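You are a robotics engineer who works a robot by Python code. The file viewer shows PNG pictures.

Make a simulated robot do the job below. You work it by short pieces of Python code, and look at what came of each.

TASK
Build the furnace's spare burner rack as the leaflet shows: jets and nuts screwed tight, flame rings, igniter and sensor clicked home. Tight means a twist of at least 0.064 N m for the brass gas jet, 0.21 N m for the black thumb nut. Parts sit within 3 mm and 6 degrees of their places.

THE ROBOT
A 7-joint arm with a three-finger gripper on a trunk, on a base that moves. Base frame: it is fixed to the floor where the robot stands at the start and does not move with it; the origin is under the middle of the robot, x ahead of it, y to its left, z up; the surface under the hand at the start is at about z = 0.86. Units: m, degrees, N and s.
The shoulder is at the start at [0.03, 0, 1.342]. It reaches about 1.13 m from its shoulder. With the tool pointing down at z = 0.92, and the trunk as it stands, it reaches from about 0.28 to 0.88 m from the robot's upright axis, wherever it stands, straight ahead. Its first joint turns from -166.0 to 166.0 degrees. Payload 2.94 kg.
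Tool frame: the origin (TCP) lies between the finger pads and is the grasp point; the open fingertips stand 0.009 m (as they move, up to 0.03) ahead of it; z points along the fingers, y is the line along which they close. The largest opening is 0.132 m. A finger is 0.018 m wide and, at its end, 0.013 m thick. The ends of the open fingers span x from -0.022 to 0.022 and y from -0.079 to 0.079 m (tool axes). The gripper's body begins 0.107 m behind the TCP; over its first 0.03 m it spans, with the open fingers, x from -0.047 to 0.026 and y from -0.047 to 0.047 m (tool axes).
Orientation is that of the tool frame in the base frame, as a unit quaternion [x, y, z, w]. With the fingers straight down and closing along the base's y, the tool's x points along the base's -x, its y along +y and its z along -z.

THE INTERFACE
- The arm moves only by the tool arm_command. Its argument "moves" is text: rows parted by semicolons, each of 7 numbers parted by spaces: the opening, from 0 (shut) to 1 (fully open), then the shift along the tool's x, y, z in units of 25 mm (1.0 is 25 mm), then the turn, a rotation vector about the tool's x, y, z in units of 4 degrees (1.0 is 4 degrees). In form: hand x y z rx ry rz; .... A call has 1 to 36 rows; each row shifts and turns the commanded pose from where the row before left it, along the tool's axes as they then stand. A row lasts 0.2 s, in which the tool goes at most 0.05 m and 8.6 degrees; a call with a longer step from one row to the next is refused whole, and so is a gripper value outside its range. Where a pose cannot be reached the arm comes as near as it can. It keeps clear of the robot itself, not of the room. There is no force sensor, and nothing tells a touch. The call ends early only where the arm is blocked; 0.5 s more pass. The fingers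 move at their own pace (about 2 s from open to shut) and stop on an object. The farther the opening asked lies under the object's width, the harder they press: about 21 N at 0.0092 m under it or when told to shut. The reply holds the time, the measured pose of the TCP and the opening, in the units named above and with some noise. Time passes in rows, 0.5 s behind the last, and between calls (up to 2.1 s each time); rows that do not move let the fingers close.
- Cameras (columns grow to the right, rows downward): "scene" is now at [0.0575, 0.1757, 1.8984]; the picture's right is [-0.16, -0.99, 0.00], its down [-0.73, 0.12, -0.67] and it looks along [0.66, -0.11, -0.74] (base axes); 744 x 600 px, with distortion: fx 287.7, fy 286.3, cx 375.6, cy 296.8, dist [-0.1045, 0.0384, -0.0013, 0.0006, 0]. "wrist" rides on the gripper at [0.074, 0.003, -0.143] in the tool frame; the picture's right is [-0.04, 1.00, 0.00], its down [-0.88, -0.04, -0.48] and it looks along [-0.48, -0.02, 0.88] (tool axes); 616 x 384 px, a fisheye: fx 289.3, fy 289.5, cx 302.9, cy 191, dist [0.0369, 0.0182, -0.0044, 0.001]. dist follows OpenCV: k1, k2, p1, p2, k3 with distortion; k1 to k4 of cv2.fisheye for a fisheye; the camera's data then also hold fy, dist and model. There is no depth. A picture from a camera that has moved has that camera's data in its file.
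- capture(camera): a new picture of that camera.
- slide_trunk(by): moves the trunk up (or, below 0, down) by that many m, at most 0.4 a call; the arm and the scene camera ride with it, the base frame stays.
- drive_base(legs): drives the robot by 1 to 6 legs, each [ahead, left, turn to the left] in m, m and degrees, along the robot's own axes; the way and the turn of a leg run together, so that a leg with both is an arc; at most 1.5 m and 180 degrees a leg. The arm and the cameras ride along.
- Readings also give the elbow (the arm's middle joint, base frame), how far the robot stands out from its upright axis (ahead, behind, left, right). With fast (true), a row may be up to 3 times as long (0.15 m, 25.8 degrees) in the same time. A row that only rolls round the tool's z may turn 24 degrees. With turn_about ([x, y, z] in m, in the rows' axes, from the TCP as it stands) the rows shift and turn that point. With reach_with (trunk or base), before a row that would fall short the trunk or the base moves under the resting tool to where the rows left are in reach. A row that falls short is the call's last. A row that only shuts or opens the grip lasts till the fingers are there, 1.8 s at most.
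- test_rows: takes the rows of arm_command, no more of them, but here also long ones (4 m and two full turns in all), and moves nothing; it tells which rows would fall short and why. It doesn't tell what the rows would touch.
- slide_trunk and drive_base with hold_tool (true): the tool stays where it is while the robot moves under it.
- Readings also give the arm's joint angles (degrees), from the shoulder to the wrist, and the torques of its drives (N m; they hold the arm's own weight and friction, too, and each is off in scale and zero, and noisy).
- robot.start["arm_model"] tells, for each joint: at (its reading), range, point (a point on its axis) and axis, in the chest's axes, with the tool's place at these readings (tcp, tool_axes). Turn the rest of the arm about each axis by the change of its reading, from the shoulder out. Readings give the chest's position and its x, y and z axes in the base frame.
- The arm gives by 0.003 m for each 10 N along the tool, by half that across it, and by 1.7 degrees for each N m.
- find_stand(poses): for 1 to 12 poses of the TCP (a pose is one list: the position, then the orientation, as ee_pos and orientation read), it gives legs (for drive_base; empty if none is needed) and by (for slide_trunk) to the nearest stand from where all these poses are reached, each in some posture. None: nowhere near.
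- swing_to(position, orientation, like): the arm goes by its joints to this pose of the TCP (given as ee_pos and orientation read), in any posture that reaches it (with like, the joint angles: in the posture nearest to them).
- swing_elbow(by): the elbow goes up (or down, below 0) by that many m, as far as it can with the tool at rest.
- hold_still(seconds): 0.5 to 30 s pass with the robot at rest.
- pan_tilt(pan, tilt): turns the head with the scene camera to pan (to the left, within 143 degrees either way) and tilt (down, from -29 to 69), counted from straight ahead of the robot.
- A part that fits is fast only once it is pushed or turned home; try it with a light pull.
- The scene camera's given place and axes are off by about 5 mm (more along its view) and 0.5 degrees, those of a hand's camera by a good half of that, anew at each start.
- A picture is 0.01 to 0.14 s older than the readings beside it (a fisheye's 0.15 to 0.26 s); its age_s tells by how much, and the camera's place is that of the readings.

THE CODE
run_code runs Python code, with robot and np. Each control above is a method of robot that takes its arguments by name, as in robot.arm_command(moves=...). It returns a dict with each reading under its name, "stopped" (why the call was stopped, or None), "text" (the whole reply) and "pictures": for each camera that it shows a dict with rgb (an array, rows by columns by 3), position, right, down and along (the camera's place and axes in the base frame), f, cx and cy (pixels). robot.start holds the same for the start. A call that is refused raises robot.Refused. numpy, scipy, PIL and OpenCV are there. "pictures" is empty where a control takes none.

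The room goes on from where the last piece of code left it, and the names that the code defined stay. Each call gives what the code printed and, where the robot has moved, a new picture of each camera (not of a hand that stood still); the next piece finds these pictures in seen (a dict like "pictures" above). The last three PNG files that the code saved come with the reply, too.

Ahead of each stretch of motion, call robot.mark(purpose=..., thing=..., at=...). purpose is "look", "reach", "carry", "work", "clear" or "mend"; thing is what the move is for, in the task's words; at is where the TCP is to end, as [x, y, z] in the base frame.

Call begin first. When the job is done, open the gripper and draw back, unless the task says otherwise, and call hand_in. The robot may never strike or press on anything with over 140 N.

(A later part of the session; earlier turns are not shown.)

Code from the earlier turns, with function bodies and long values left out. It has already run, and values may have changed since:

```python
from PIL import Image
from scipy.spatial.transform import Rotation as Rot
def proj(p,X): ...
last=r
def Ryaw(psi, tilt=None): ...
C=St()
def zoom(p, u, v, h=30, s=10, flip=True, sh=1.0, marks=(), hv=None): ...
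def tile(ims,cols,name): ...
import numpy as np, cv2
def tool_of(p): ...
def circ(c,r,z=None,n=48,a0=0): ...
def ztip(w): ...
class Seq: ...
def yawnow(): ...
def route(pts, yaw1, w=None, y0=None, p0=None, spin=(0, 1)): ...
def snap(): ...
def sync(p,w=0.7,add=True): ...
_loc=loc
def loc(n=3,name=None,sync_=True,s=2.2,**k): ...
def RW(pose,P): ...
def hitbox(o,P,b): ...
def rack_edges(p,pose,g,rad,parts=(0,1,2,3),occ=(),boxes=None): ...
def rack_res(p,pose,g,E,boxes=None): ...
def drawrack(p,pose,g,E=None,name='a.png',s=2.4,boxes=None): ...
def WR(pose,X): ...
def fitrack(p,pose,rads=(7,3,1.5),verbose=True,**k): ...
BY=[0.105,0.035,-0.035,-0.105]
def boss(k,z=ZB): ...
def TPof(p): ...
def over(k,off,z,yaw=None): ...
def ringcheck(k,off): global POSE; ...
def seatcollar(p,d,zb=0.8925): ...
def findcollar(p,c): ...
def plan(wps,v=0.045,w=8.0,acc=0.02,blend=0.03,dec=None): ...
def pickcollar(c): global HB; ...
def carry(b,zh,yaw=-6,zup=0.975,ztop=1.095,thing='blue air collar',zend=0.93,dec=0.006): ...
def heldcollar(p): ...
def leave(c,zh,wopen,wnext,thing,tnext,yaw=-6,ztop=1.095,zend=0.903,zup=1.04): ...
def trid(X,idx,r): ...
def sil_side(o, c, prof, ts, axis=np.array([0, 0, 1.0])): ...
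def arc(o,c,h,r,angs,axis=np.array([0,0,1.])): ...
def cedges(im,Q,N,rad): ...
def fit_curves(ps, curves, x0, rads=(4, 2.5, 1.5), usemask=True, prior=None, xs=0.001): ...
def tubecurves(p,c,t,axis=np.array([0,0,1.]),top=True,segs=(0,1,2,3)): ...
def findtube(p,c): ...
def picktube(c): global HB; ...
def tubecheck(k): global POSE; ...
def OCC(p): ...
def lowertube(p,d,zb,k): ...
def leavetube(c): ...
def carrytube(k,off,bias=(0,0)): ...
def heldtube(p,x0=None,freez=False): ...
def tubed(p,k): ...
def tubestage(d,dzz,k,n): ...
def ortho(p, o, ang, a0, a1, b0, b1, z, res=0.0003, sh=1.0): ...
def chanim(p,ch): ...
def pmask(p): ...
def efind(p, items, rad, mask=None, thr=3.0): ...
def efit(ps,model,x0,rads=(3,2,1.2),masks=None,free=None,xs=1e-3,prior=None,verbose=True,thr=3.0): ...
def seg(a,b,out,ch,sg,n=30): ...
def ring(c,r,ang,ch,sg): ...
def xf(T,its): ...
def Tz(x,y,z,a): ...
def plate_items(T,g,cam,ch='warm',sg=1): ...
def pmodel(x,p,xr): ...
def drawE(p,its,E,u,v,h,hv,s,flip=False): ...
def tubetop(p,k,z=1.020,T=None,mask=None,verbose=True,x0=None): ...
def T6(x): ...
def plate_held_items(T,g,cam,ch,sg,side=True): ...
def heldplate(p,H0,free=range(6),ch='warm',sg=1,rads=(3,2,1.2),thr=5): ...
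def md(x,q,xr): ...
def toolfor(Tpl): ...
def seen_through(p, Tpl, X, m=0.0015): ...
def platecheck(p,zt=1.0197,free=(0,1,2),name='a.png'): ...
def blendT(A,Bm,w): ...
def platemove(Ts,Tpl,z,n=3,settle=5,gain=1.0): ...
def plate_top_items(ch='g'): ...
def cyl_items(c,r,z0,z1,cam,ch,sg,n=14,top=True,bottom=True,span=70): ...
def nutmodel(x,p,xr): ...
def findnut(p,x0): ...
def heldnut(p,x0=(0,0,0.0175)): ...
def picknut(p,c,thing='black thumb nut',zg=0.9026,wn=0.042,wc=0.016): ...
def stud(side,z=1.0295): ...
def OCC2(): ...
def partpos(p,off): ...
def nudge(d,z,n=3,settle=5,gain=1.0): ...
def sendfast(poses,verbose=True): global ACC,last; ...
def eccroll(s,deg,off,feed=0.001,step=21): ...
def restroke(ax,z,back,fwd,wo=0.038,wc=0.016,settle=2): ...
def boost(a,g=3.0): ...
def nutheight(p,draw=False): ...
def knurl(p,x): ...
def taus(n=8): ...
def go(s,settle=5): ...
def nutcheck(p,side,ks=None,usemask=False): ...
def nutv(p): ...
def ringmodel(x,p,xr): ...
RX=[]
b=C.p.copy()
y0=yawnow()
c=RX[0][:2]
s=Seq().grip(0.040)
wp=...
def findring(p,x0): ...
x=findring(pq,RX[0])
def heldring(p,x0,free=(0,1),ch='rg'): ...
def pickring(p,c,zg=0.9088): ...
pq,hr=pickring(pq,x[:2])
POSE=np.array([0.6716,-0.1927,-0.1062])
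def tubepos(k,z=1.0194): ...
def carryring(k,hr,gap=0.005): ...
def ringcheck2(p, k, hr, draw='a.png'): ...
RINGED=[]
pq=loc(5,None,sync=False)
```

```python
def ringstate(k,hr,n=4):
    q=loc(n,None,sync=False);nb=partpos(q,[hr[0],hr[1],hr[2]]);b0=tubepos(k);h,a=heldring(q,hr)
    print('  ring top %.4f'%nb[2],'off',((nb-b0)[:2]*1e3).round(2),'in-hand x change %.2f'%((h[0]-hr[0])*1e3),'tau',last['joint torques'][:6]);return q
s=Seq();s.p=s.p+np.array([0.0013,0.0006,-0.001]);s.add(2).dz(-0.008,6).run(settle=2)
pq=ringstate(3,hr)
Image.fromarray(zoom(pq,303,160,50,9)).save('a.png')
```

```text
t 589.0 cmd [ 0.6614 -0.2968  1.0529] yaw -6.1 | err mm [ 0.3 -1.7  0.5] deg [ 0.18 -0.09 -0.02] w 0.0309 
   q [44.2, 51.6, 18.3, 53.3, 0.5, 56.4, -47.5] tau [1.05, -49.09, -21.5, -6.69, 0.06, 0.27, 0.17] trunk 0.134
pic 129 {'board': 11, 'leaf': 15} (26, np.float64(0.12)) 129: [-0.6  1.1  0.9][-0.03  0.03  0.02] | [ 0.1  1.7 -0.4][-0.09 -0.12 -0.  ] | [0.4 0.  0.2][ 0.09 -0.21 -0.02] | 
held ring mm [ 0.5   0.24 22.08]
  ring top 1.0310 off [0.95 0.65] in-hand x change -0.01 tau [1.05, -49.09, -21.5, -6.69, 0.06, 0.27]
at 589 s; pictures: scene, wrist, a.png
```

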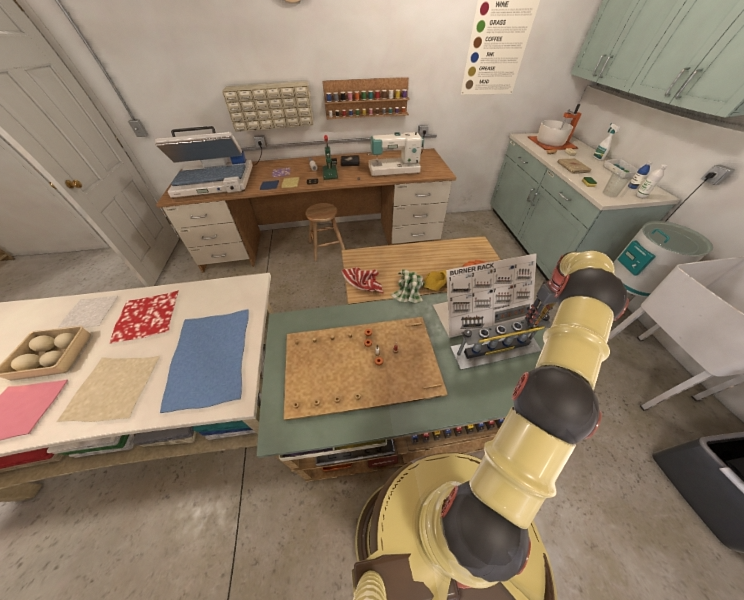

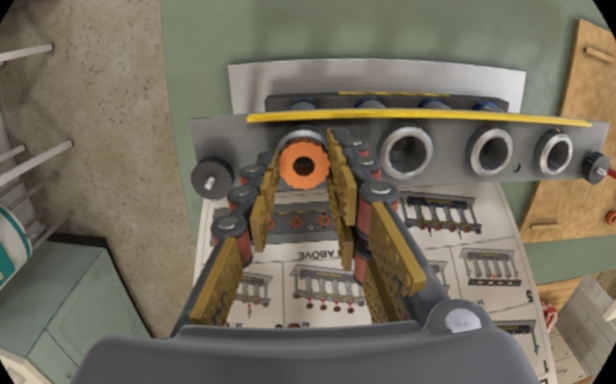

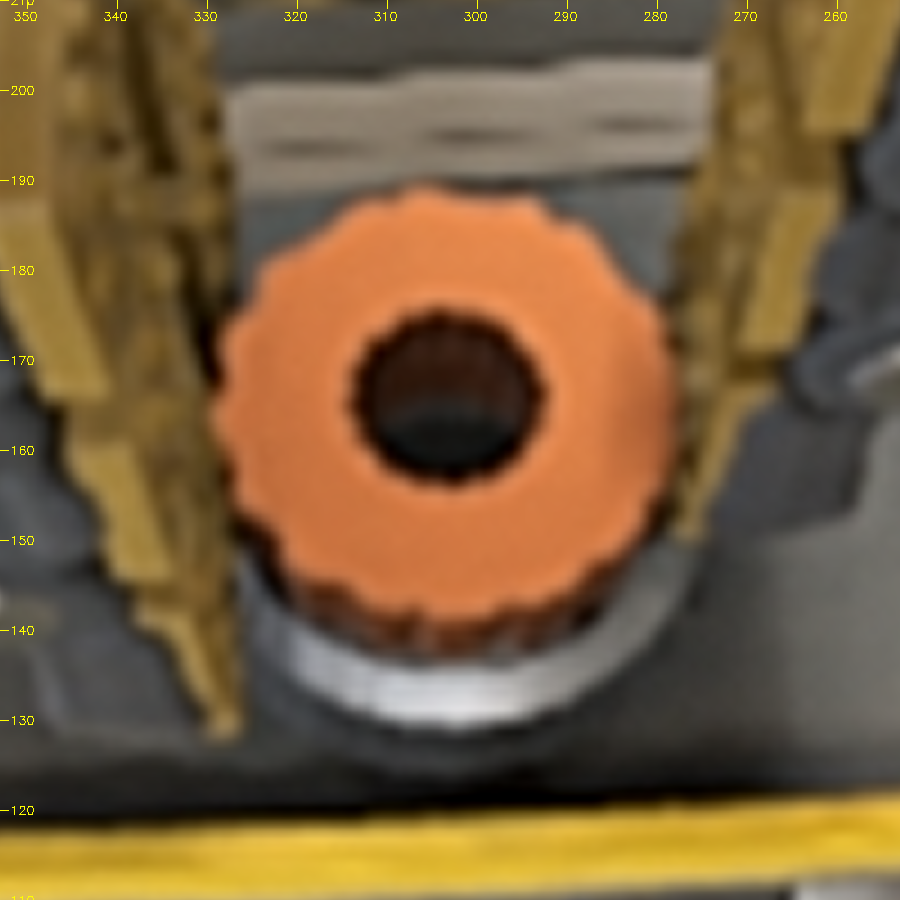

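```python
robot.mark(purpose='work',thing='flame ring',at=[C.p[0],C.p[1],1.0495])
s=Seq();s.p=s.p+np.array([-0.0005,0,0]);s.dz(-0.003,2).run(settle=1,verbose=False);pq=ringstate(3,hr,3)
for k in range(3):
    Seq().dz(-0.003,2).run(settle=1,verbose=False);print('cmd %.4f'%C.p[2]);pq=ringstate(3,hr,3)
Image.fromarray(zoom(pq,303,160,50,9)).save('a.png')
```

```text
pic 130 {'board': 12, 'leaf': 15} (27, np.float64(0.12)) 130: [ 0.3 -0.4  2.1][ 0.14 -0.04  0.05] | [0.2 1.5 1.3][ 0.09 -0.05 -0.01] | [0.5 0.2 3. ][ 0.04 -0.24 -0.03] | 
held ring mm [ 0.5   0.23 22.08]
  ring top 1.0308 off [0.57 0.79] in-hand x change -0.01 tau [0.21, -46.04, -20.47, -6.38, 0.19, 0.27]
cmd 1.0469
pic 131 {'board': 12, 'leaf': 17} (29, np.float64(0.15)) 131: [0.3 0.  1.1][-0.06 -0.04 -0.03] | [ 0.6  2.3 -0.7][-0.13 -0.08 -0.01] | [0.6 0.6 5.2][-0.17 -0.16 -0.03] | 
held ring mm [ 0.46  0.22 22.08]
  ring top 1.0300 off [0.66 1.11] in-hand x change -0.04 tau [-0.6, -40.68, -18.18, -4.33, 0.34, 0.04]
cmd 1.0439
pic 132 {'board': 13, 'leaf': 17} (30, np.float64(0.14)) 132: [ 1.3 -0.2  0.6][-0.01  0.05  0.18] | [-0.4  1.4 -1. ][-0.03 -0.04  0.01] | [ 0.9 -0.3  8. ][ 0.03 -0.24 -0.01] | 
held ring mm [ 0.46  0.21 22.08]
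  ring top 1.0298 off [0.98 0.31] in-hand x change -0.05 tau [1.36, -37.81, -15.56, -3.89, 0.04, -0.3]
cmd 1.0409
pic 133 {'board': 11, 'leaf': 16} (27, np.float64(0.12)) 133: [-0.1  1.2  0.8][-0.06  0.01  0.07] | [-0.5  1.5 -1. ][-0.19  0.1   0.  ] | [ 0.8 -0.5 10.9][ 0.09 -0.34 -0.02] | 
held ring mm [ 0.46  0.24 22.08]
  ring top 1.0297 off [0.88 0.12] in-hand x change -0.04 tau [3.46, -32.97, -13.7, -2.83, -0.62, -1.28]
at 592 s; pictures: scene, wrist, a.png
```

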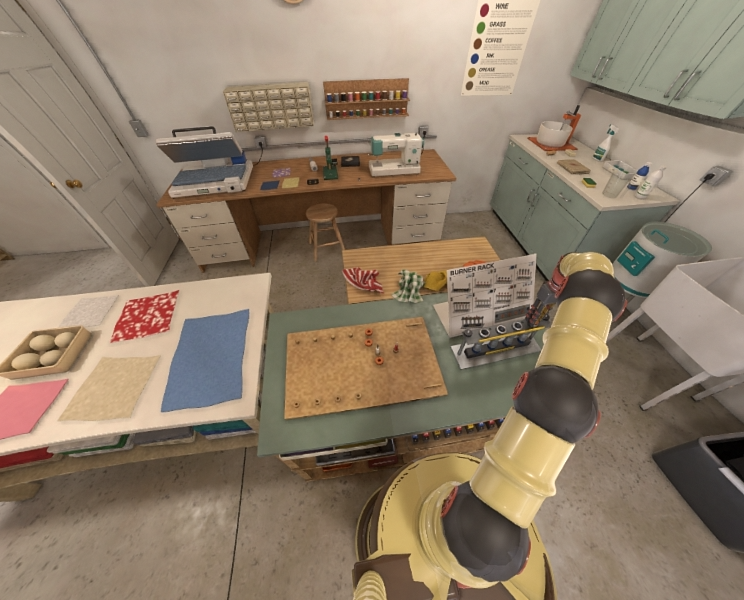

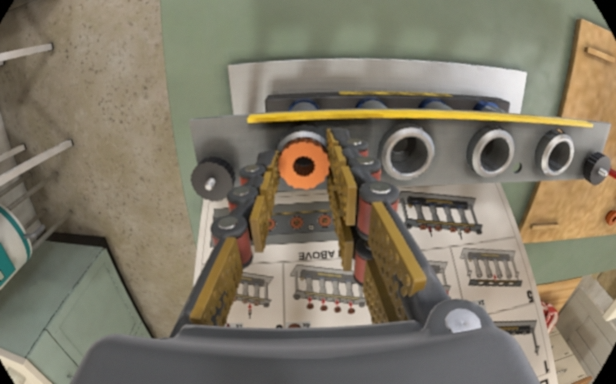

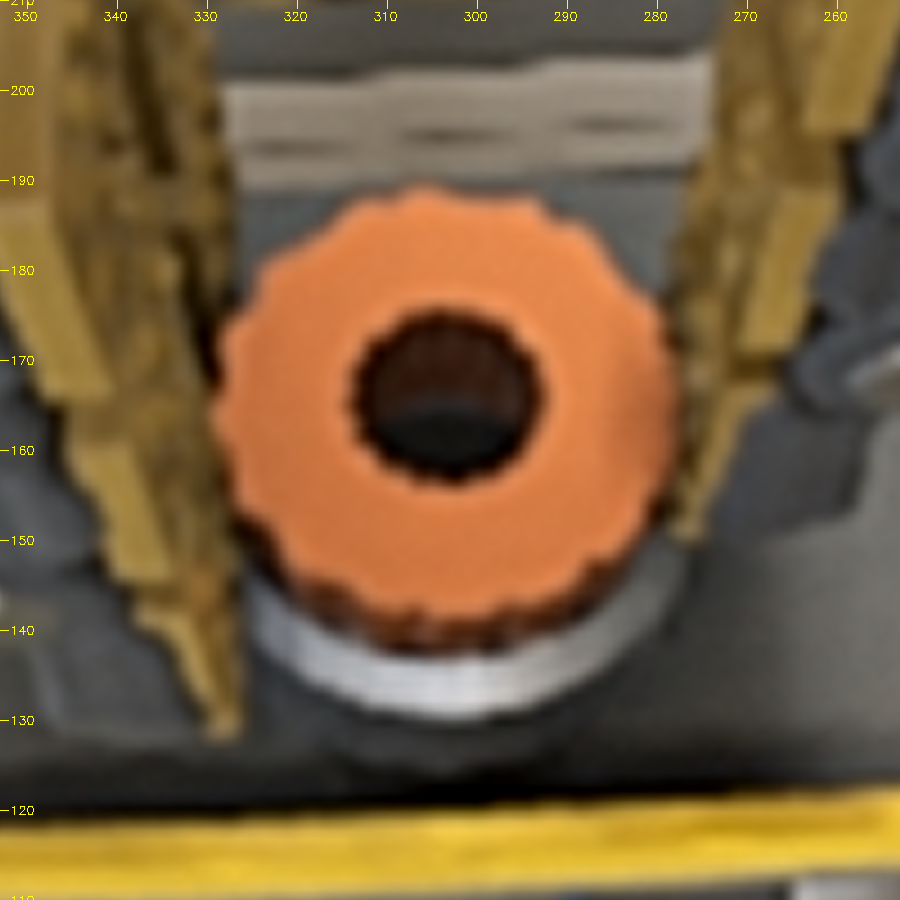

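```python
def rimv(p):
    g=chanim(p,'g');col=g[124:137,299:309].mean(1);d=np.diff(col);k=np.argmax(d);a,b_,c_=d[max(k-1,0)],d[k],d[min(k+1,len(d)-1)]
    return 124+k+0.5+0.5*(a-c_)/(a-2*b_+c_)
pP=pq
Seq().dz(0.009,2).dz(0.0055,3).run(settle=3)
pq=ringstate(3,hr,4);print('rim v',rimv(pP),rimv(pq))
tile([zoom(p,303,150,40,10) for p in (pP,pq)],2,'a.png')
```

```text
t 593.5 cmd [ 0.6609 -0.2968  1.0554] yaw -6.1 | err mm [ 0.4 -1.6 -0.4] deg [ 0.29 -0.21 -0.13] w 0.0309 
   q [44.2, 51.5, 18.3, 53.4, 0.5, 56.5, -47.6] tau [1.42, -49.83, -22.38, -7.09, 0.07, 0.27, 0.08] trunk 0.134
pic 134 {'board': 12, 'leaf': 16} (28, np.float64(0.17)) 134: [-0.   1.6  1.2][-0.03 -0.02  0.06] | [-0.1  1.2 -0.3][-0.21 -0.    0.12] | [ 0.3 -0.3 -0.6][ 0.08 -0.21 -0.02] | 
held ring mm [ 0.42  0.26 22.08]
  ring top 1.0326 off [0.32 0.27] in-hand x change -0.08 tau [1.42, -49.83, -22.38, -7.09, 0.07, 0.27]
rim v 130.68107056617737 130.693738296628
at 594 s; pictures: scene, wrist, a.png
```

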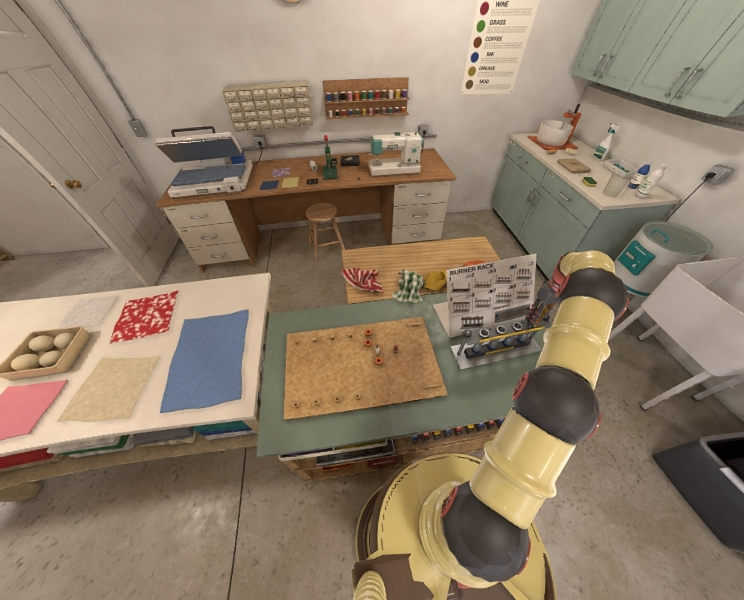

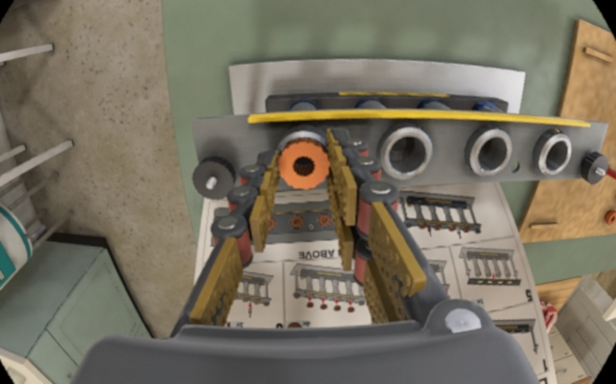

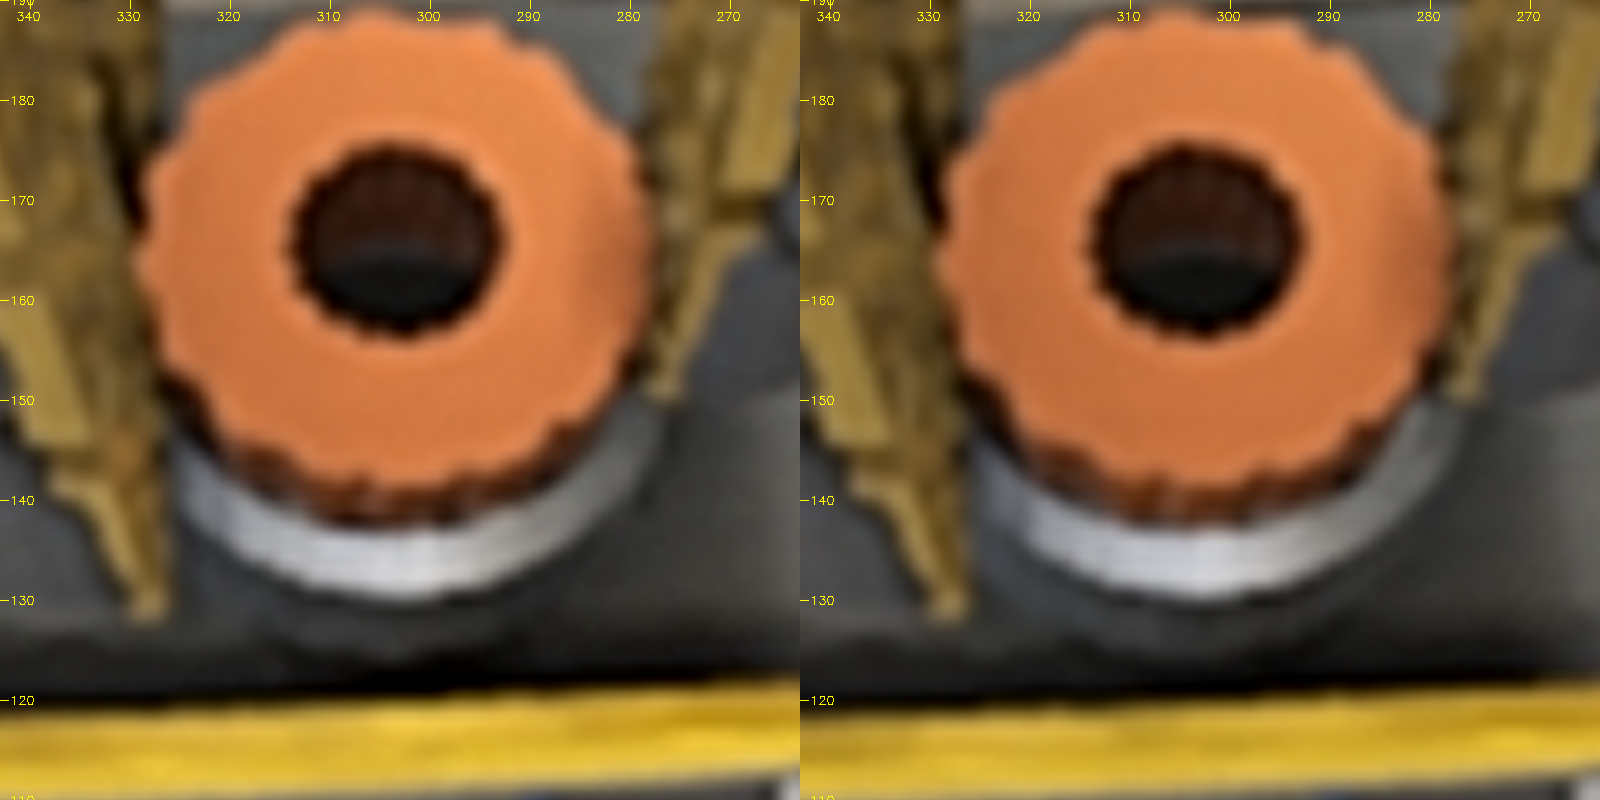

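```python
def nextpart(c,thing,tnext,zend,zh=0.930,wopen=0.042,wnext=0.048,yaw=-6,down=0.0045,zup=1.078):
    s=Seq()
    if down: s.dz(-down,2).add(1)
    b=s.p.copy();y0=yawnow()
    robot.mark(purpose='clear',thing=thing,at=[b[0],b[1],zup])
    s.grip(wopen)
    robot.mark(purpose='reach',thing=tnext,at=[c[0],c[1],zend])
    zt=zup+0.01
    wp=[((b[0],b[1],zup-0.006),y0,wopen)]+route([(b[0]+0.003,b[1]+0.04,zt),(min(0.5*(0.69+c[0]),0.75),0.07,zt),(c[0],c[1]-0.012,zh+0.07),(c[0],c[1],zh)],yaw,w=wnext,y0=y0,p0=[b[0],b[1],zup],spin=(0.02,0.9))
    s.path(wp,w=8.3,acc=0.012,dec=0.007,blend=0.04);go(s)
    q=loc(4,None,sync=False);sync(q,0.0,add=True);return q
RINGED.append(3)
pq=nextpart(RX[1][:2],'flame ring','flame ring',0.9088);x=findring(pq,RX[1])
```

```text
t 600.8 cmd [0.7688 0.2949 0.93  ] yaw -6.0 | err mm [-0.8 -0.5  0.4] deg [-0.01 -0.11  0.04] w 0.0479 
   q [-6.1, 33.5, 38.8, 82.2, 0.2, 25.0, 2.8] tau [0.27, -37.02, -17.45, -2.3, 0.06, 0.29, 0.23] trunk 0.134
pic 135 {'board': 42} (42, np.float64(0.3)) 135: [-0.7  0.5  1.4][0.01 0.02 0.16] | [-0.3 -0.9 -0.6][ 0.   -0.05 -0.06] | [-1.1 -1.3 -0.2][-0.   -0.16 -0.02] | 
  tool [0.7677 0.2935 0.9298] resid mm [-1.  -1.2 -0.2] deg [ 0.   -0.15 -0.03]
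  fit med 0.23 px n 57
ring [0.769  0.2947] [ 0.23 -0.14] tool minus ring [-1.36 -1.2 ]
at 601 s; pictures: scene, wrist
```

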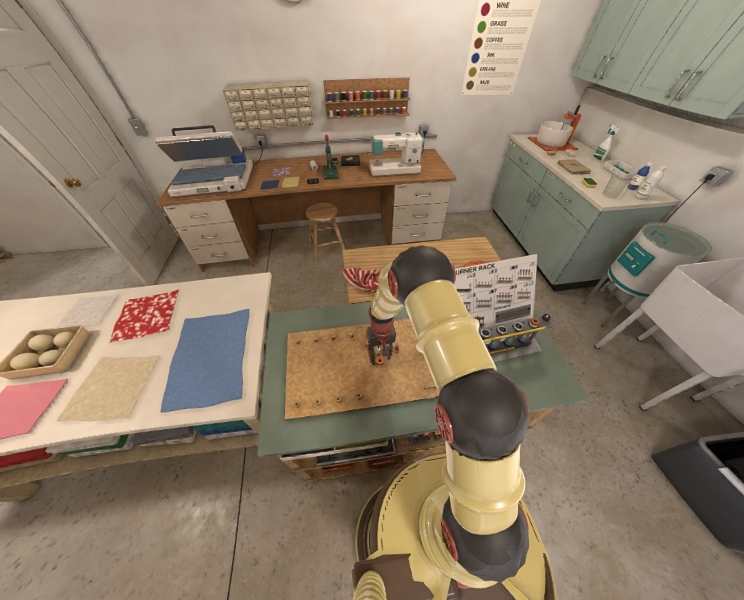

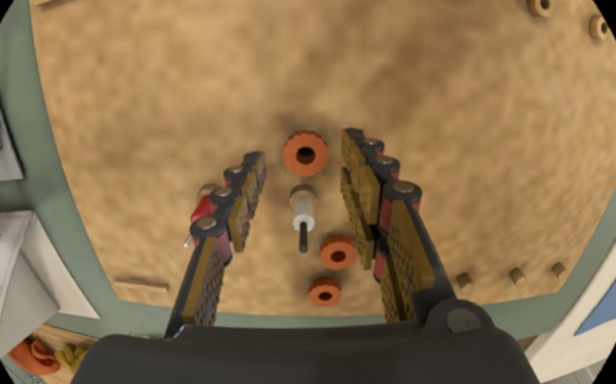

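```python
pq,hr=pickring(pq,x[:2])
if 0.029<last['width']<0.033 and np.abs(hr[:2]).max()<0.003:
    carryring(2,hr)
    pq=loc(5,None,sync=False);sync(pq,0.0,add=True);hr2,a=heldring(pq,hr)
    b0,b1,n=ringcheck2(pq,2,hr)
```

```text
tool [0.7677 0.2935 0.9298] resid mm [-1.  -1.2 -0.2] deg [ 0.   -0.15 -0.03]
t 603.3 cmd [0.769  0.2947 0.9088] yaw -6.0 | err mm [0.1 0.2 0.1] deg [-0.22  0.24  0.04] w 0.0306 
   q [-6.4, 36.2, 39.0, 80.4, -0.3, 24.4, 3.6] tau [0.77, -37.73, -17.46, -2.13, 0.07, 0.12, 0.09] trunk 0.134
pic 136 {'board': 35} (35, np.float64(0.38)) 136: [ 0.3 -0.9  1.7][-0.03 -0.03  0.15] | [-0.4  0.2 -0. ][-0.08 -0.02 -0.09] | [-0.3  0.4  0.1][-0.3   0.22 -0.05] | 
  tool [0.7687 0.2951 0.9089] resid mm [-0.5  0.   0. ] deg [-0.29  0.2  -0.05]
held ring mm [-0.51  0.03 22.98]
t 609.6 cmd [ 0.6674 -0.2275  1.0634] yaw -6.0 | err mm [0.3 0.4 0.9] deg [0.   0.   0.04] w 0.0306 
   q [40.3, 41.5, 23.9, 63.6, 0.1, 50.6, -43.6] tau [0.44, -46.41, -21.06, -6.37, 0.09, 0.23, 0.11] trunk 0.134
pic 137 {'board': 29, 'leaf': 8} (37, np.float64(0.19)) 137: [-0.4 -2.3  1.3][0.12 0.02 0.09] | [-0.4 -1.2 -0.4][-0.08  0.01 -0.02] | [-0.1 -0.8  0.5][-0.08  0.01  0.02] | 
  tool [ 0.6673 -0.2283  1.0639] resid mm [-0.1 -0.7  0.4] deg [-0.07  0.01  0.02]
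held ring mm [-4.200e-01 -2.000e-02  2.298e+01]
tube 0 [ 0.67  0.59 13.13] 36
tube 1 [-0.17  0.22 13.27] 34
rack [ 0.6713 -0.1927 -0.1065] deg -6.10 shift mm [-0.27  0.  ] ddeg -0.02 med 0.15 230
tube from base fit [-0.28  0.01  0.  ]
ring bottom [ 0.6678 -0.2284  1.0249] minus tube mm [-0.09 -0.87  5.54] belief [ 0.01 -0.08  5.1 ]
at 610 s; pictures: scene, wrist, a.png
```

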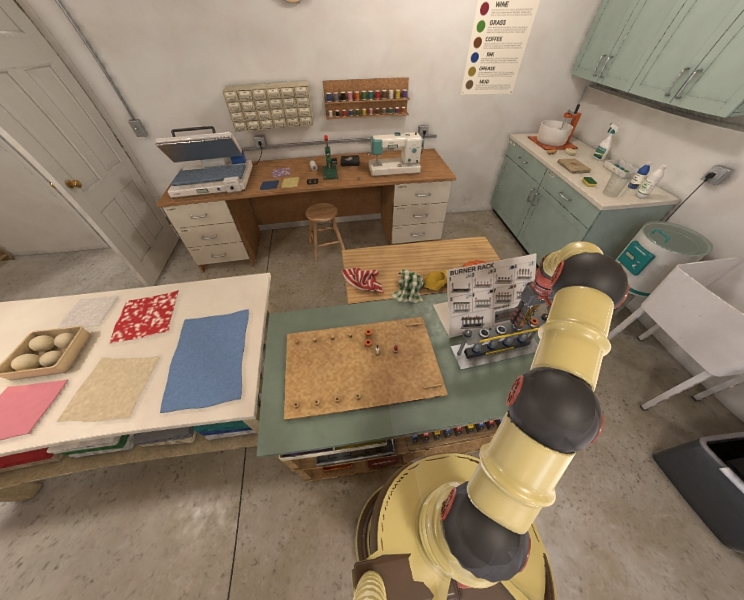

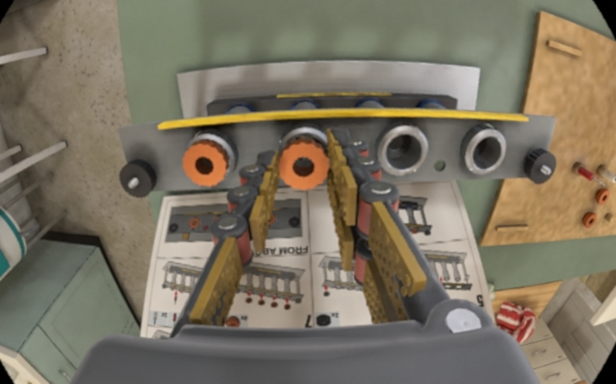

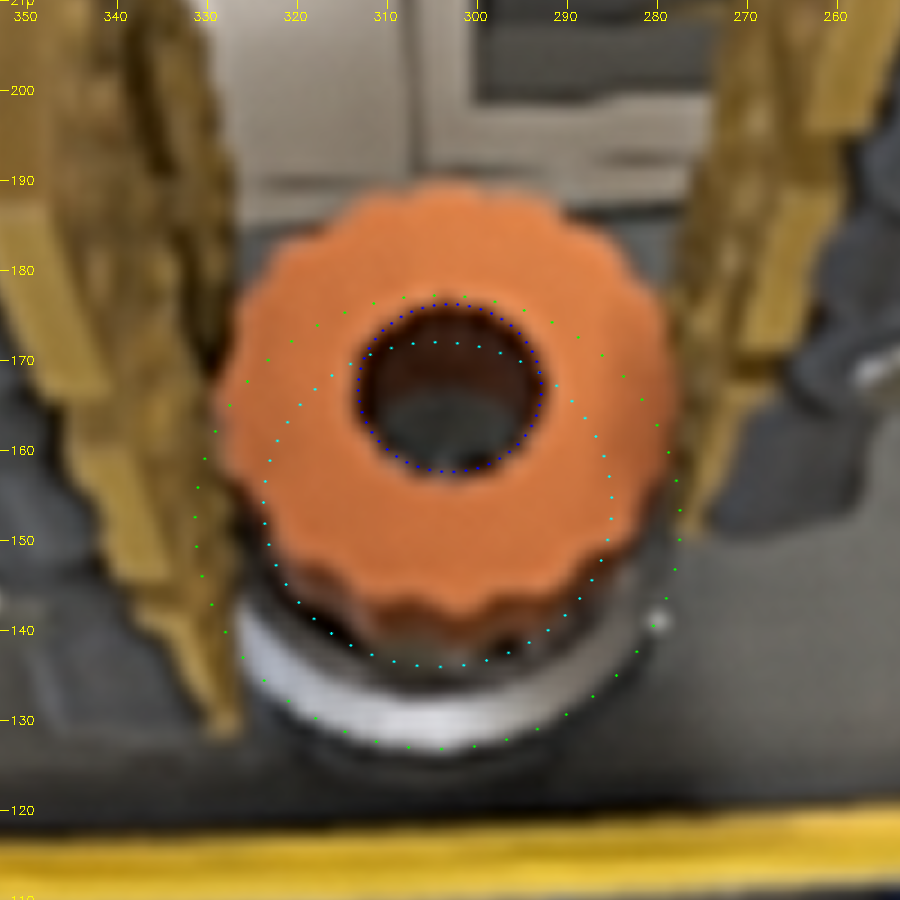

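```python
def seatring(k,hr,d):
    robot.mark(purpose='work',thing='flame ring',at=[C.p[0],C.p[1],1.0298+hr[2]])
    zs=1.0298+hr[2];t0=last['joint torques'][1]
    s=Seq();s.p=s.p+np.array([d[0],d[1],-0.001]);s.add();dz_=zs+0.0015-s.p[2];s.dz(dz_,6).run()
    e=last['ee_pos'][2]-C.p[2];print('  load',round(last['joint torques'][1]-t0,1),'ez',round(e*1e3,1))
    if e>0.0022 or last['joint torques'][1]-t0>3.8: print('CAUGHT');return None
    Seq().dz(-0.0105,5).run(settle=2);a=ringstate(k,hr,4)
    Seq().dz(0.008,2).dz(0.0045,2).run(settle=3);b=ringstate(k,hr,4)
    print('rim v',round(rimv(a),2),round(rimv(b),2));tile([zoom(p,303,150,40,10) for p in (a,b)],2,'a.png');return b
pq=seatring(2,hr,(0.0,0.0007))
```

```text
t 611.4 cmd [ 0.6674 -0.2269  1.0543] yaw -6.0 | err mm [-0.5 -0.1  0.5] deg [ 0.   -0.12  0.15] w 0.0306 
   q [40.3, 42.1, 24.2, 63.5, 0.1, 49.8, -43.6] tau [1.75, -45.53, -20.23, -5.67, 0.17, 0.21, 0.19] trunk 0.134
  load 0.9 ez 0.5
t 612.9 cmd [ 0.6674 -0.2269  1.0438] yaw -6.0 | err mm [-0.3 -3.   7.4] deg [-0.23 -0.22 -0.08] w 0.0306 
   q [40.4, 43.2, 23.9, 62.6, 0.1, 49.9, -43.6] tau [1.04, -31.34, -13.32, -1.67, -0.09, -0.17, 0.1] trunk 0.134
pic 138 {'board': 26, 'leaf': 7} (33, np.float64(0.16)) 138: [0.8 0.5 0.9][0.11 0.04 0.17] | [1.1 2.5 0.5][-0.01  0.1   0.1 ] | [ 0.8 -0.6  7.9][-0.24 -0.12  0.03] | 
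held ring mm [-0.89 -0.03 22.98]
  ring top 1.0287 off [ 0.86 -0.06] in-hand x change -0.38 tau [1.04, -31.34, -13.32, -1.67, -0.09, -0.17]
t 614.5 cmd [ 0.6674 -0.2269  1.0563] yaw -6.0 | err mm [0.1 0.2 0. ] deg [ 0.   -0.12  0.04] w 0.0306 
   q [40.3, 42.1, 24.1, 63.4, 0.1, 50.0, -43.6] tau [1.26, -46.65, -20.87, -6.37, 0.21, 0.22, 0.08] trunk 0.134
pic 139 {'board': 26, 'leaf': 6} (32, np.float64(0.17)) 139: [0.3 1.  1. ][0.   0.12 0.18] | [ 0.7  0.1 -1.2][-0.03  0.12  0.01] | [ 0.8  0.3 -1.2][-0.03  0.    0.05] | 
held ring mm [-8.900e-01 -2.000e-02  2.298e+01]
  ring top 1.0321 off [0.79 0.88] in-hand x change -0.39 tau [1.26, -46.65, -20.87, -6.37, 0.21, 0.22]
rim v 131.79 130.23
at 615 s; pictures: scene, wrist, a.png
```

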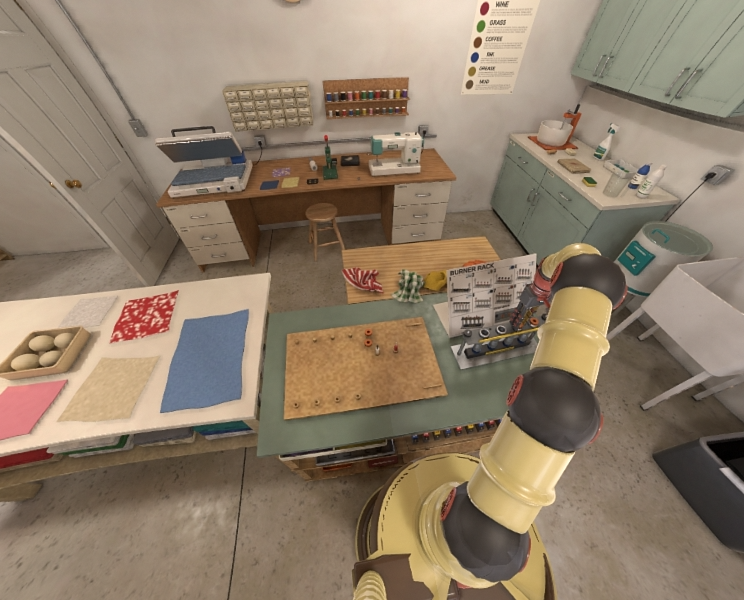

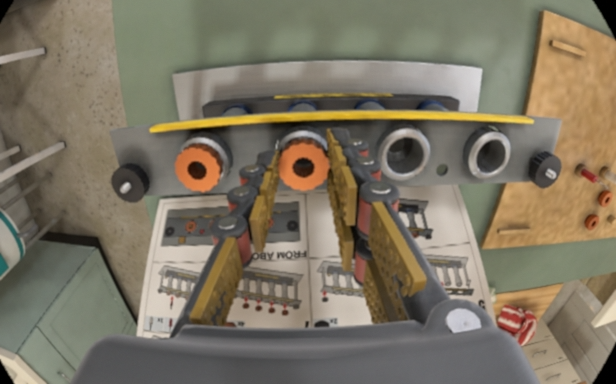

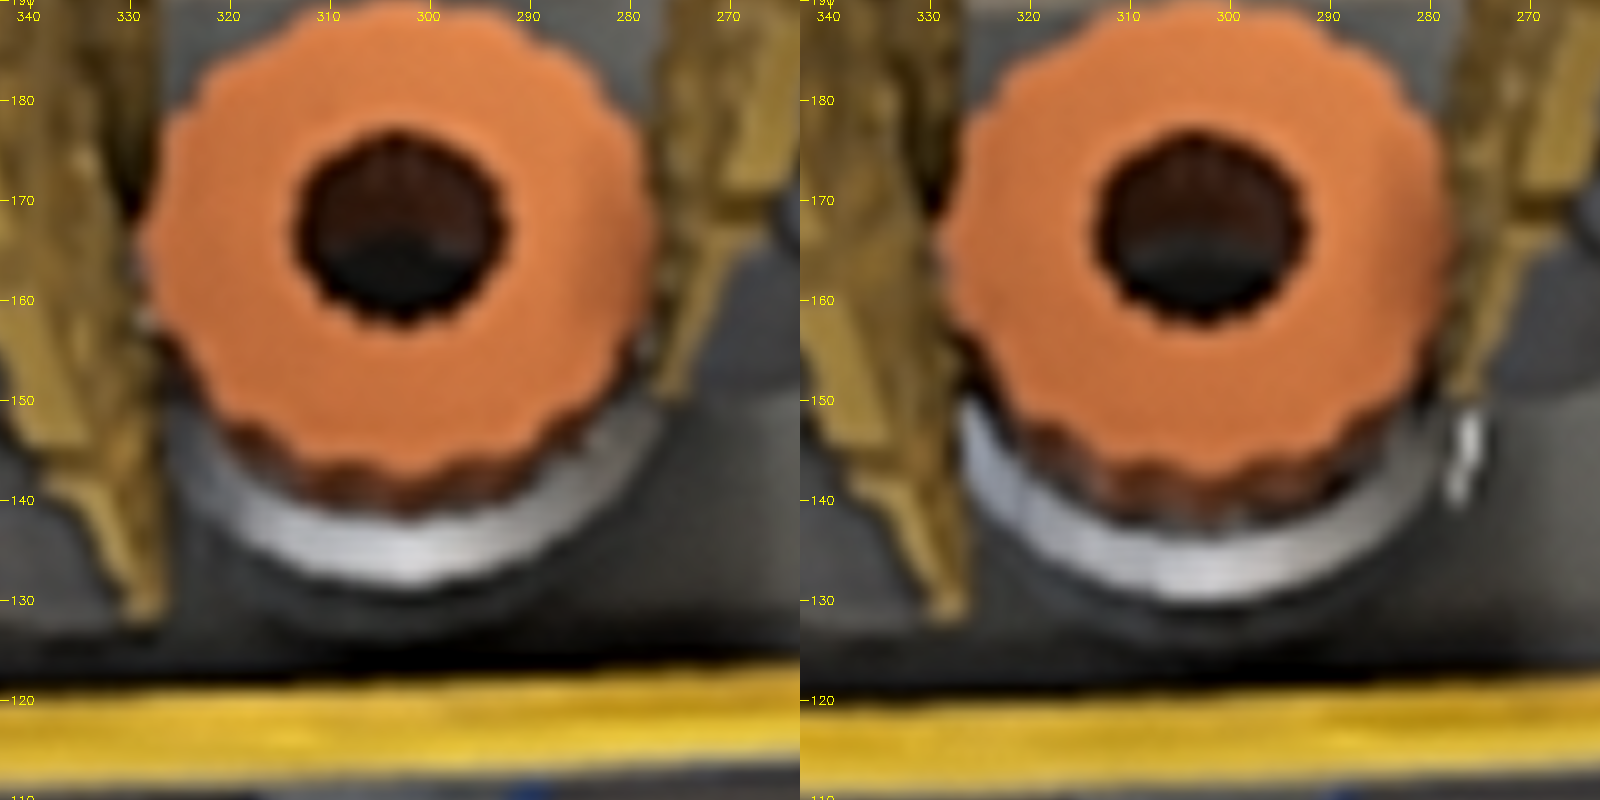

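```python
hr=np.array([-0.0005,0.0,0.02213])
robot.mark(purpose='mend',thing='flame ring',at=[C.p[0],C.p[1],1.0298+hr[2]])
def reseat(k,hr,press=0.011,lift=0.0075):
    s=Seq().dz(lift,2).add(1);s.p=s.p+np.array([-0.0003,-0.0002,0]);zs=1.0298+hr[2];s.dz(zs+0.0015-s.p[2],6).run()
    Seq().dz(-press-0.0015,8).add(2).run(settle=2);a=ringstate(k,hr,4)
    Seq().dz(press-0.001,3).dz(0.0045,2).run(settle=3);b=ringstate(k,hr,4)
    print('rim v',round(rimv(a),2),round(rimv(b),2));tile([zoom(p,303,150,40,10) for p in (a,b)],2,'a.png');return b
pq=reseat(2,hr,0.010)
```

```text
t 616.8 cmd [ 0.6671 -0.2271  1.0534] yaw -6.0 | err mm [1.7 0.3 0.7] deg [-0.11  0.01  0.04] w 0.0306 
   q [40.2, 42.2, 24.2, 63.4, 0.0, 49.8, -43.4] tau [0.64, -44.94, -20.67, -5.03, 0.3, 0.51, 0.01] trunk 0.134
t 619.3 cmd [ 0.6671 -0.2271  1.0419] yaw -6.0 | err mm [ 0.2 -1.1  8.8] deg [-0.46 -0.09  0.04] w 0.0306 
   q [40.3, 43.1, 24.0, 62.6, -0.2, 49.8, -43.4] tau [0.32, -29.37, -12.44, -1.59, 0.23, -0.06, -0.02] trunk 0.134
pic 140 {'board': 26, 'leaf': 7} (33, np.float64(0.18)) 140: [-0.1  0.3  1.1][0.03 0.05 0.13] | [1.1 1.1 0.6][0.03 0.07 0.01] | [ 1.3 -0.   9.4][-0.43 -0.03  0.05] | 
held ring mm [-5.000e-01  2.000e-02  2.213e+01]
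  ring top 1.0292 off [1.   0.23] in-hand x change -0.00 tau [0.32, -29.37, -12.44, -1.59, 0.23, -0.06]
t 621.0 cmd [ 0.6671 -0.2271  1.0554] yaw -6.0 | err mm [ 0.1 -0.7  0.4] deg [ 0.01 -0.    0.15] w 0.0306 
   q [40.3, 42.1, 24.1, 63.4, 0.1, 50.0, -43.6] tau [0.86, -45.24, -21.83, -6.17, 0.09, 0.45, 0.13] trunk 0.134
pic 141 {'board': 26, 'leaf': 7} (33, np.float64(0.17)) 141: [-0.  -0.1  0.5][0.02 0.08 0.09] | [ 0.1  1.9 -0.7][-0.08  0.01 -0.13] | [ 0.2  1.1 -0.3][-0.07  0.01  0.03] | 
held ring mm [-0.49  0.03 22.13]
  ring top 1.0330 off [-0.07  1.51] in-hand x change 0.01 tau [0.86, -45.24, -21.83, -6.17, 0.09, 0.45]
rim v 131.9 131.13
at 621 s; pictures: scene, wrist, a.png
```

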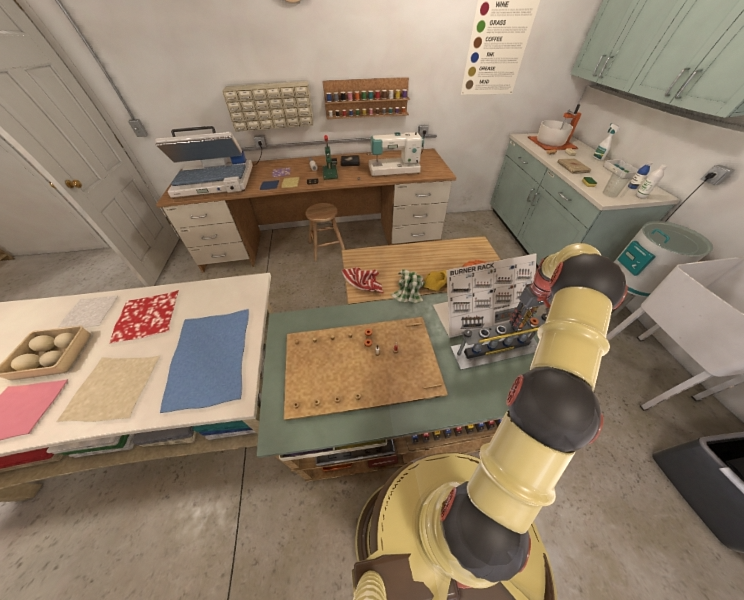

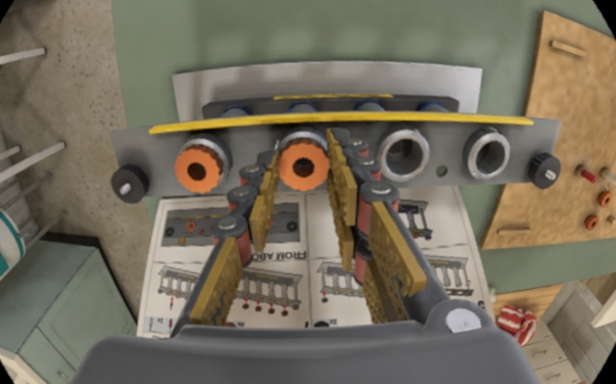

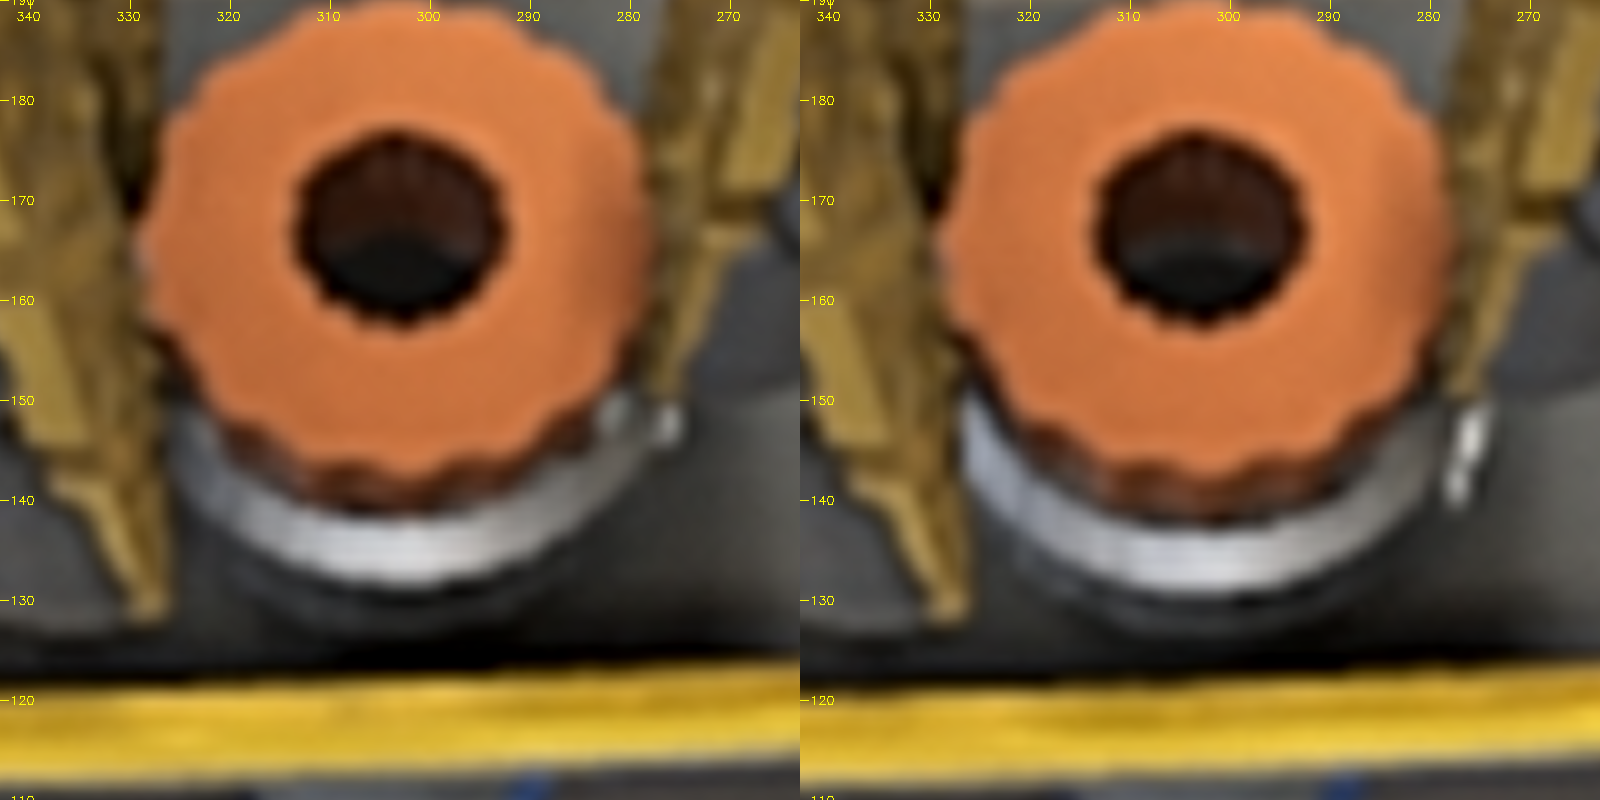

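```python
Seq().dz(0.016,3).add(2).dz(-0.010,3).run(settle=4)
pq=loc(5,None,sync=False);b0,b1,n=ringcheck2(pq,2,hr,draw='b.png')
def rimfit(p,k):
    # the tube's own near rim (outer edge of the bright chamfer)
    b0=tubepos(k);md=lambda x,q,xr:[tuple(ring((b0[0]+x[0],b0[1]+x[1],1.0164),0.0188,174+np.linspace(-48,48,25),'g',-1))]
    x,E=efit([p],md,[0,0],rads=(2.5,1.5),thr=5,verbose=False);return x
print('own rim',rimfit(pq,2)*1e3)
```

```text
t 623.5 cmd [ 0.6671 -0.2271  1.0614] yaw -6.0 | err mm [-0.4 -0.3 -0.3] deg [ 0.01 -0.    0.15] w 0.0306 
   q [40.3, 41.7, 23.9, 63.5, 0.1, 50.5, -43.6] tau [0.38, -46.4, -20.89, -5.79, 0.17, 0.11, 0.13] trunk 0.134
pic 142 {'board': 28, 'leaf': 6} (34, np.float64(0.19)) 142: [0.1 0.9 1.8][-0.    0.02  0.06] | [ 1.4  1.1 -0.2][-0.03  0.05 -0.1 ] | [ 1.   0.7 -0.5][-0.02  0.04  0.06] | 
tube 0 [ 0.88  0.1  13.14] 36
tube 1 [ 0.13 -0.26 13.29] 30
rack [ 0.6716 -0.1928 -0.1057] deg -6.06 shift mm [-0.05 -0.1 ] ddeg 0.03 med 0.18 228
tube from base fit [-0.03 -0.1   0.  ]
ring bottom [ 0.6686 -0.2264  1.0228] minus tube mm [0.71 1.11 3.37] belief [-0.3   0.39  3.9 ]
own rim [0.47839377 0.64884229]
at 624 s; pictures: scene, wrist, b.png
```

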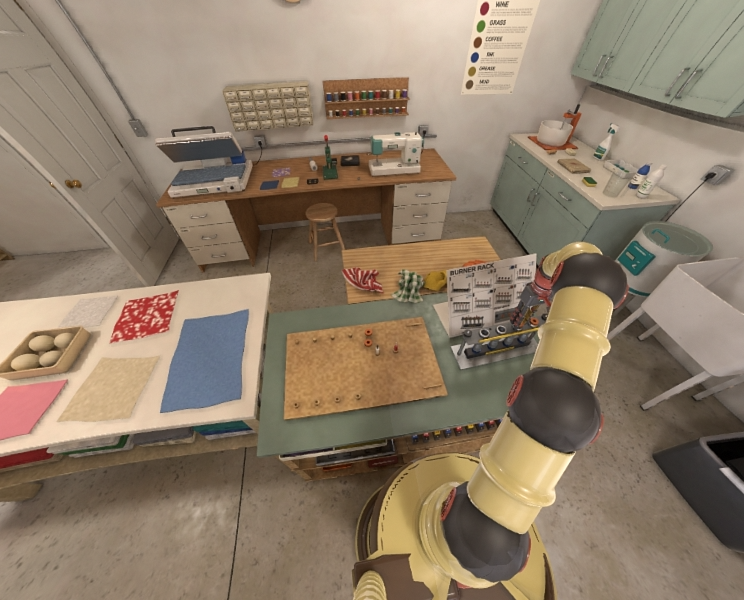

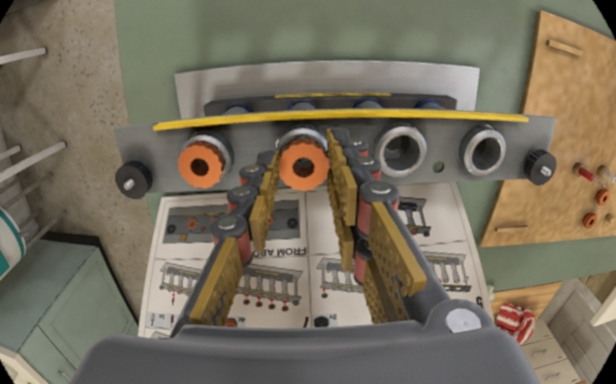

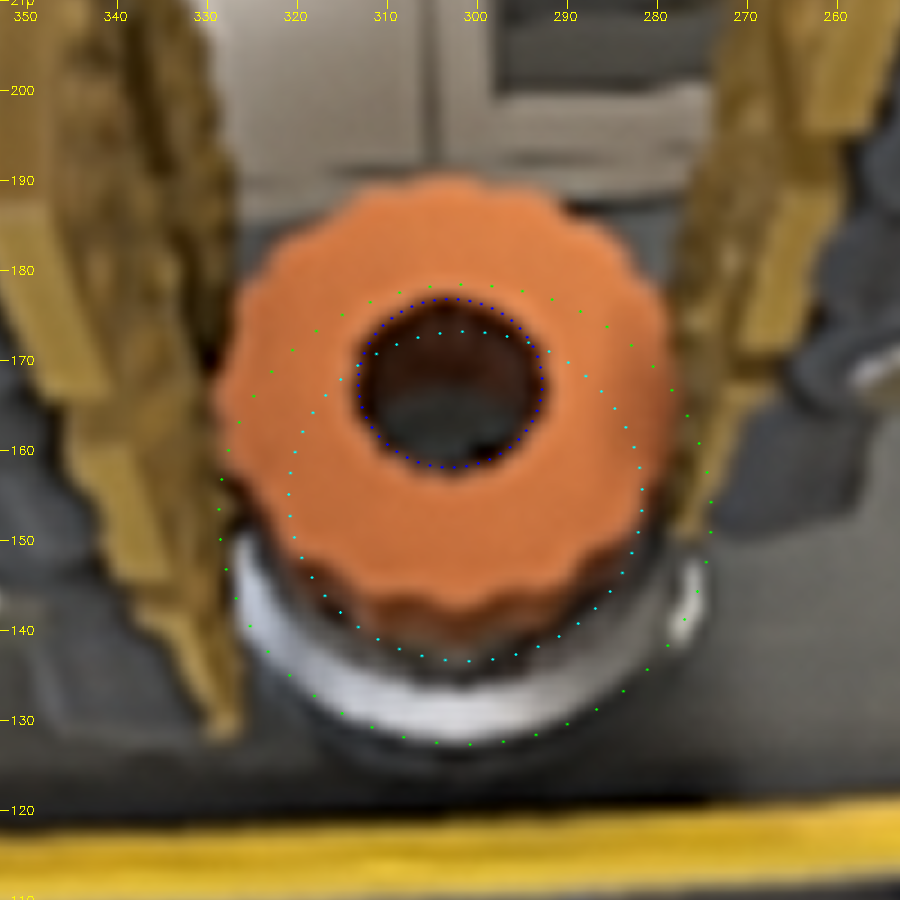

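```python
def state2(k,hr):
    q=_loc(3,None,False,2.2);nb=partpos(q,hr);b0=tubepos(k)
    print('   cmd %.4f ee %.4f top %.4f'%(C.p[2],last['ee_pos'][2],nb[2]),'off',((nb-b0)[:2]*1e3).round(2),'rim %.2f'%rimv(q),'tau',last['joint torques'][:6]);return q
s=Seq();s.p=s.p+np.array([0,-0.0002,0]);s.dz(-0.008,5).run(settle=1,verbose=False);QS=[state2(2,hr)]
for d in (0.002,0.002,0.002,0.002,0.003,0.003):
    Seq().dz(-d,2).run(settle=1,verbose=False);QS.append(state2(2,hr))
```

```text
pic 143 {'board': 27, 'leaf': 6} (33, np.float64(0.21)) 143: [ 0.5 -0.5  2.2][0.14 0.06 0.14] | [0.3 0.2 0.9][ 0.03  0.1  -0.23] | [-0.1  1.   0.6][-0.09 -0.01  0.04] | 
   cmd 1.0534 ee 1.0531 top 1.0319 off [-0.41  1.15] rim 131.37 tau [1.45, -44.36, -20.17, -5.6, 0.08, 0.5]
pic 144 {'board': 26, 'leaf': 6} (32, np.float64(0.19)) 144: [0.6 2.4 1.2][0.2  0.02 0.06] | [-0.6  3.   0.7][-0.13  0.13  0.1 ] | [-0.1  1.3  0.8][-0.25 -0.09  0.03] | 
   cmd 1.0514 ee 1.0515 top 1.0301 off [-0.38  1.36] rim 132.23 tau [1.77, -42.91, -18.85, -3.53, 0.08, 0.75]
pic 145 {'board': 26, 'leaf': 6} (32, np.float64(0.17)) 145: [0.6 2.  0.9][0.14 0.01 0.05] | [-0.6  2.7  0.3][-0.13  0.1   0.09] | [0.  0.9 2.3][-0.36 -0.12  0.01] | 
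   cmd 1.0494 ee 1.0514 top 1.0296 off [-0.25  0.92] rim 131.89 tau [0.65, -41.03, -17.57, -3.9, 0.1, 0.59]
pic 146 {'board': 24, 'leaf': 7} (31, np.float64(0.14)) 146: [1.  2.  0.8][0.17 0.13 0.03] | [-0.3  2.7  0.4][-0.06  0.24  0.07] | [0.6 0.5 4.2][-0.29  0.02 -0.  ] | 
   cmd 1.0474 ee 1.0513 top 1.0295 off [0.29 0.59] rim 131.80 tau [1.09, -38.1, -17.5, -3.68, 0.08, 0.54]
pic 147 {'board': 25, 'leaf': 6} (31, np.float64(0.17)) 147: [ 0.6 -0.1  1. ][-0.02  0.04  0.09] | [ 0.6  0.6 -0. ][-0.16  0.11  0.1 ] | [0.9 0.7 6.1][-0.38  0.    0.02] | 
   cmd 1.0454 ee 1.0516 top 1.0294 off [0.59 0.72] rim 131.78 tau [0.47, -35.11, -15.97, -3.27, 0.17, 0.25]
pic 148 {'board': 26, 'leaf': 7} (33, np.float64(0.16)) 148: [ 0.5 -0.1  0.9][-0.02  0.05  0.09] | [ 0.7  0.6 -0. ][-0.18  0.08  0.09] | [0.9 0.7 9.1][-0.41 -0.03  0.02] | 
   cmd 1.0424 ee 1.0516 top 1.0294 off [0.6  0.72] rim 131.76 tau [1.02, -30.89, -13.04, -2.27, 0.06, 0.06]
pic 149 {'board': 26, 'leaf': 8} (34, np.float64(0.18)) 149: [-0.2  1.2  1.8][0.04 0.05 0.11] | [ 0.5  0.8 -0.2][-0.22  0.1   0.13] | [ 1.3  0.3 12. ][-0.33 -0.01  0.05] | 
   cmd 1.0394 ee 1.0516 top 1.0293 off [0.97 0.37] rim 131.81 tau [0.78, -26.59, -11.68, -0.89, 0.2, -0.38]
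at 629 s; pictures: scene, wrist
```

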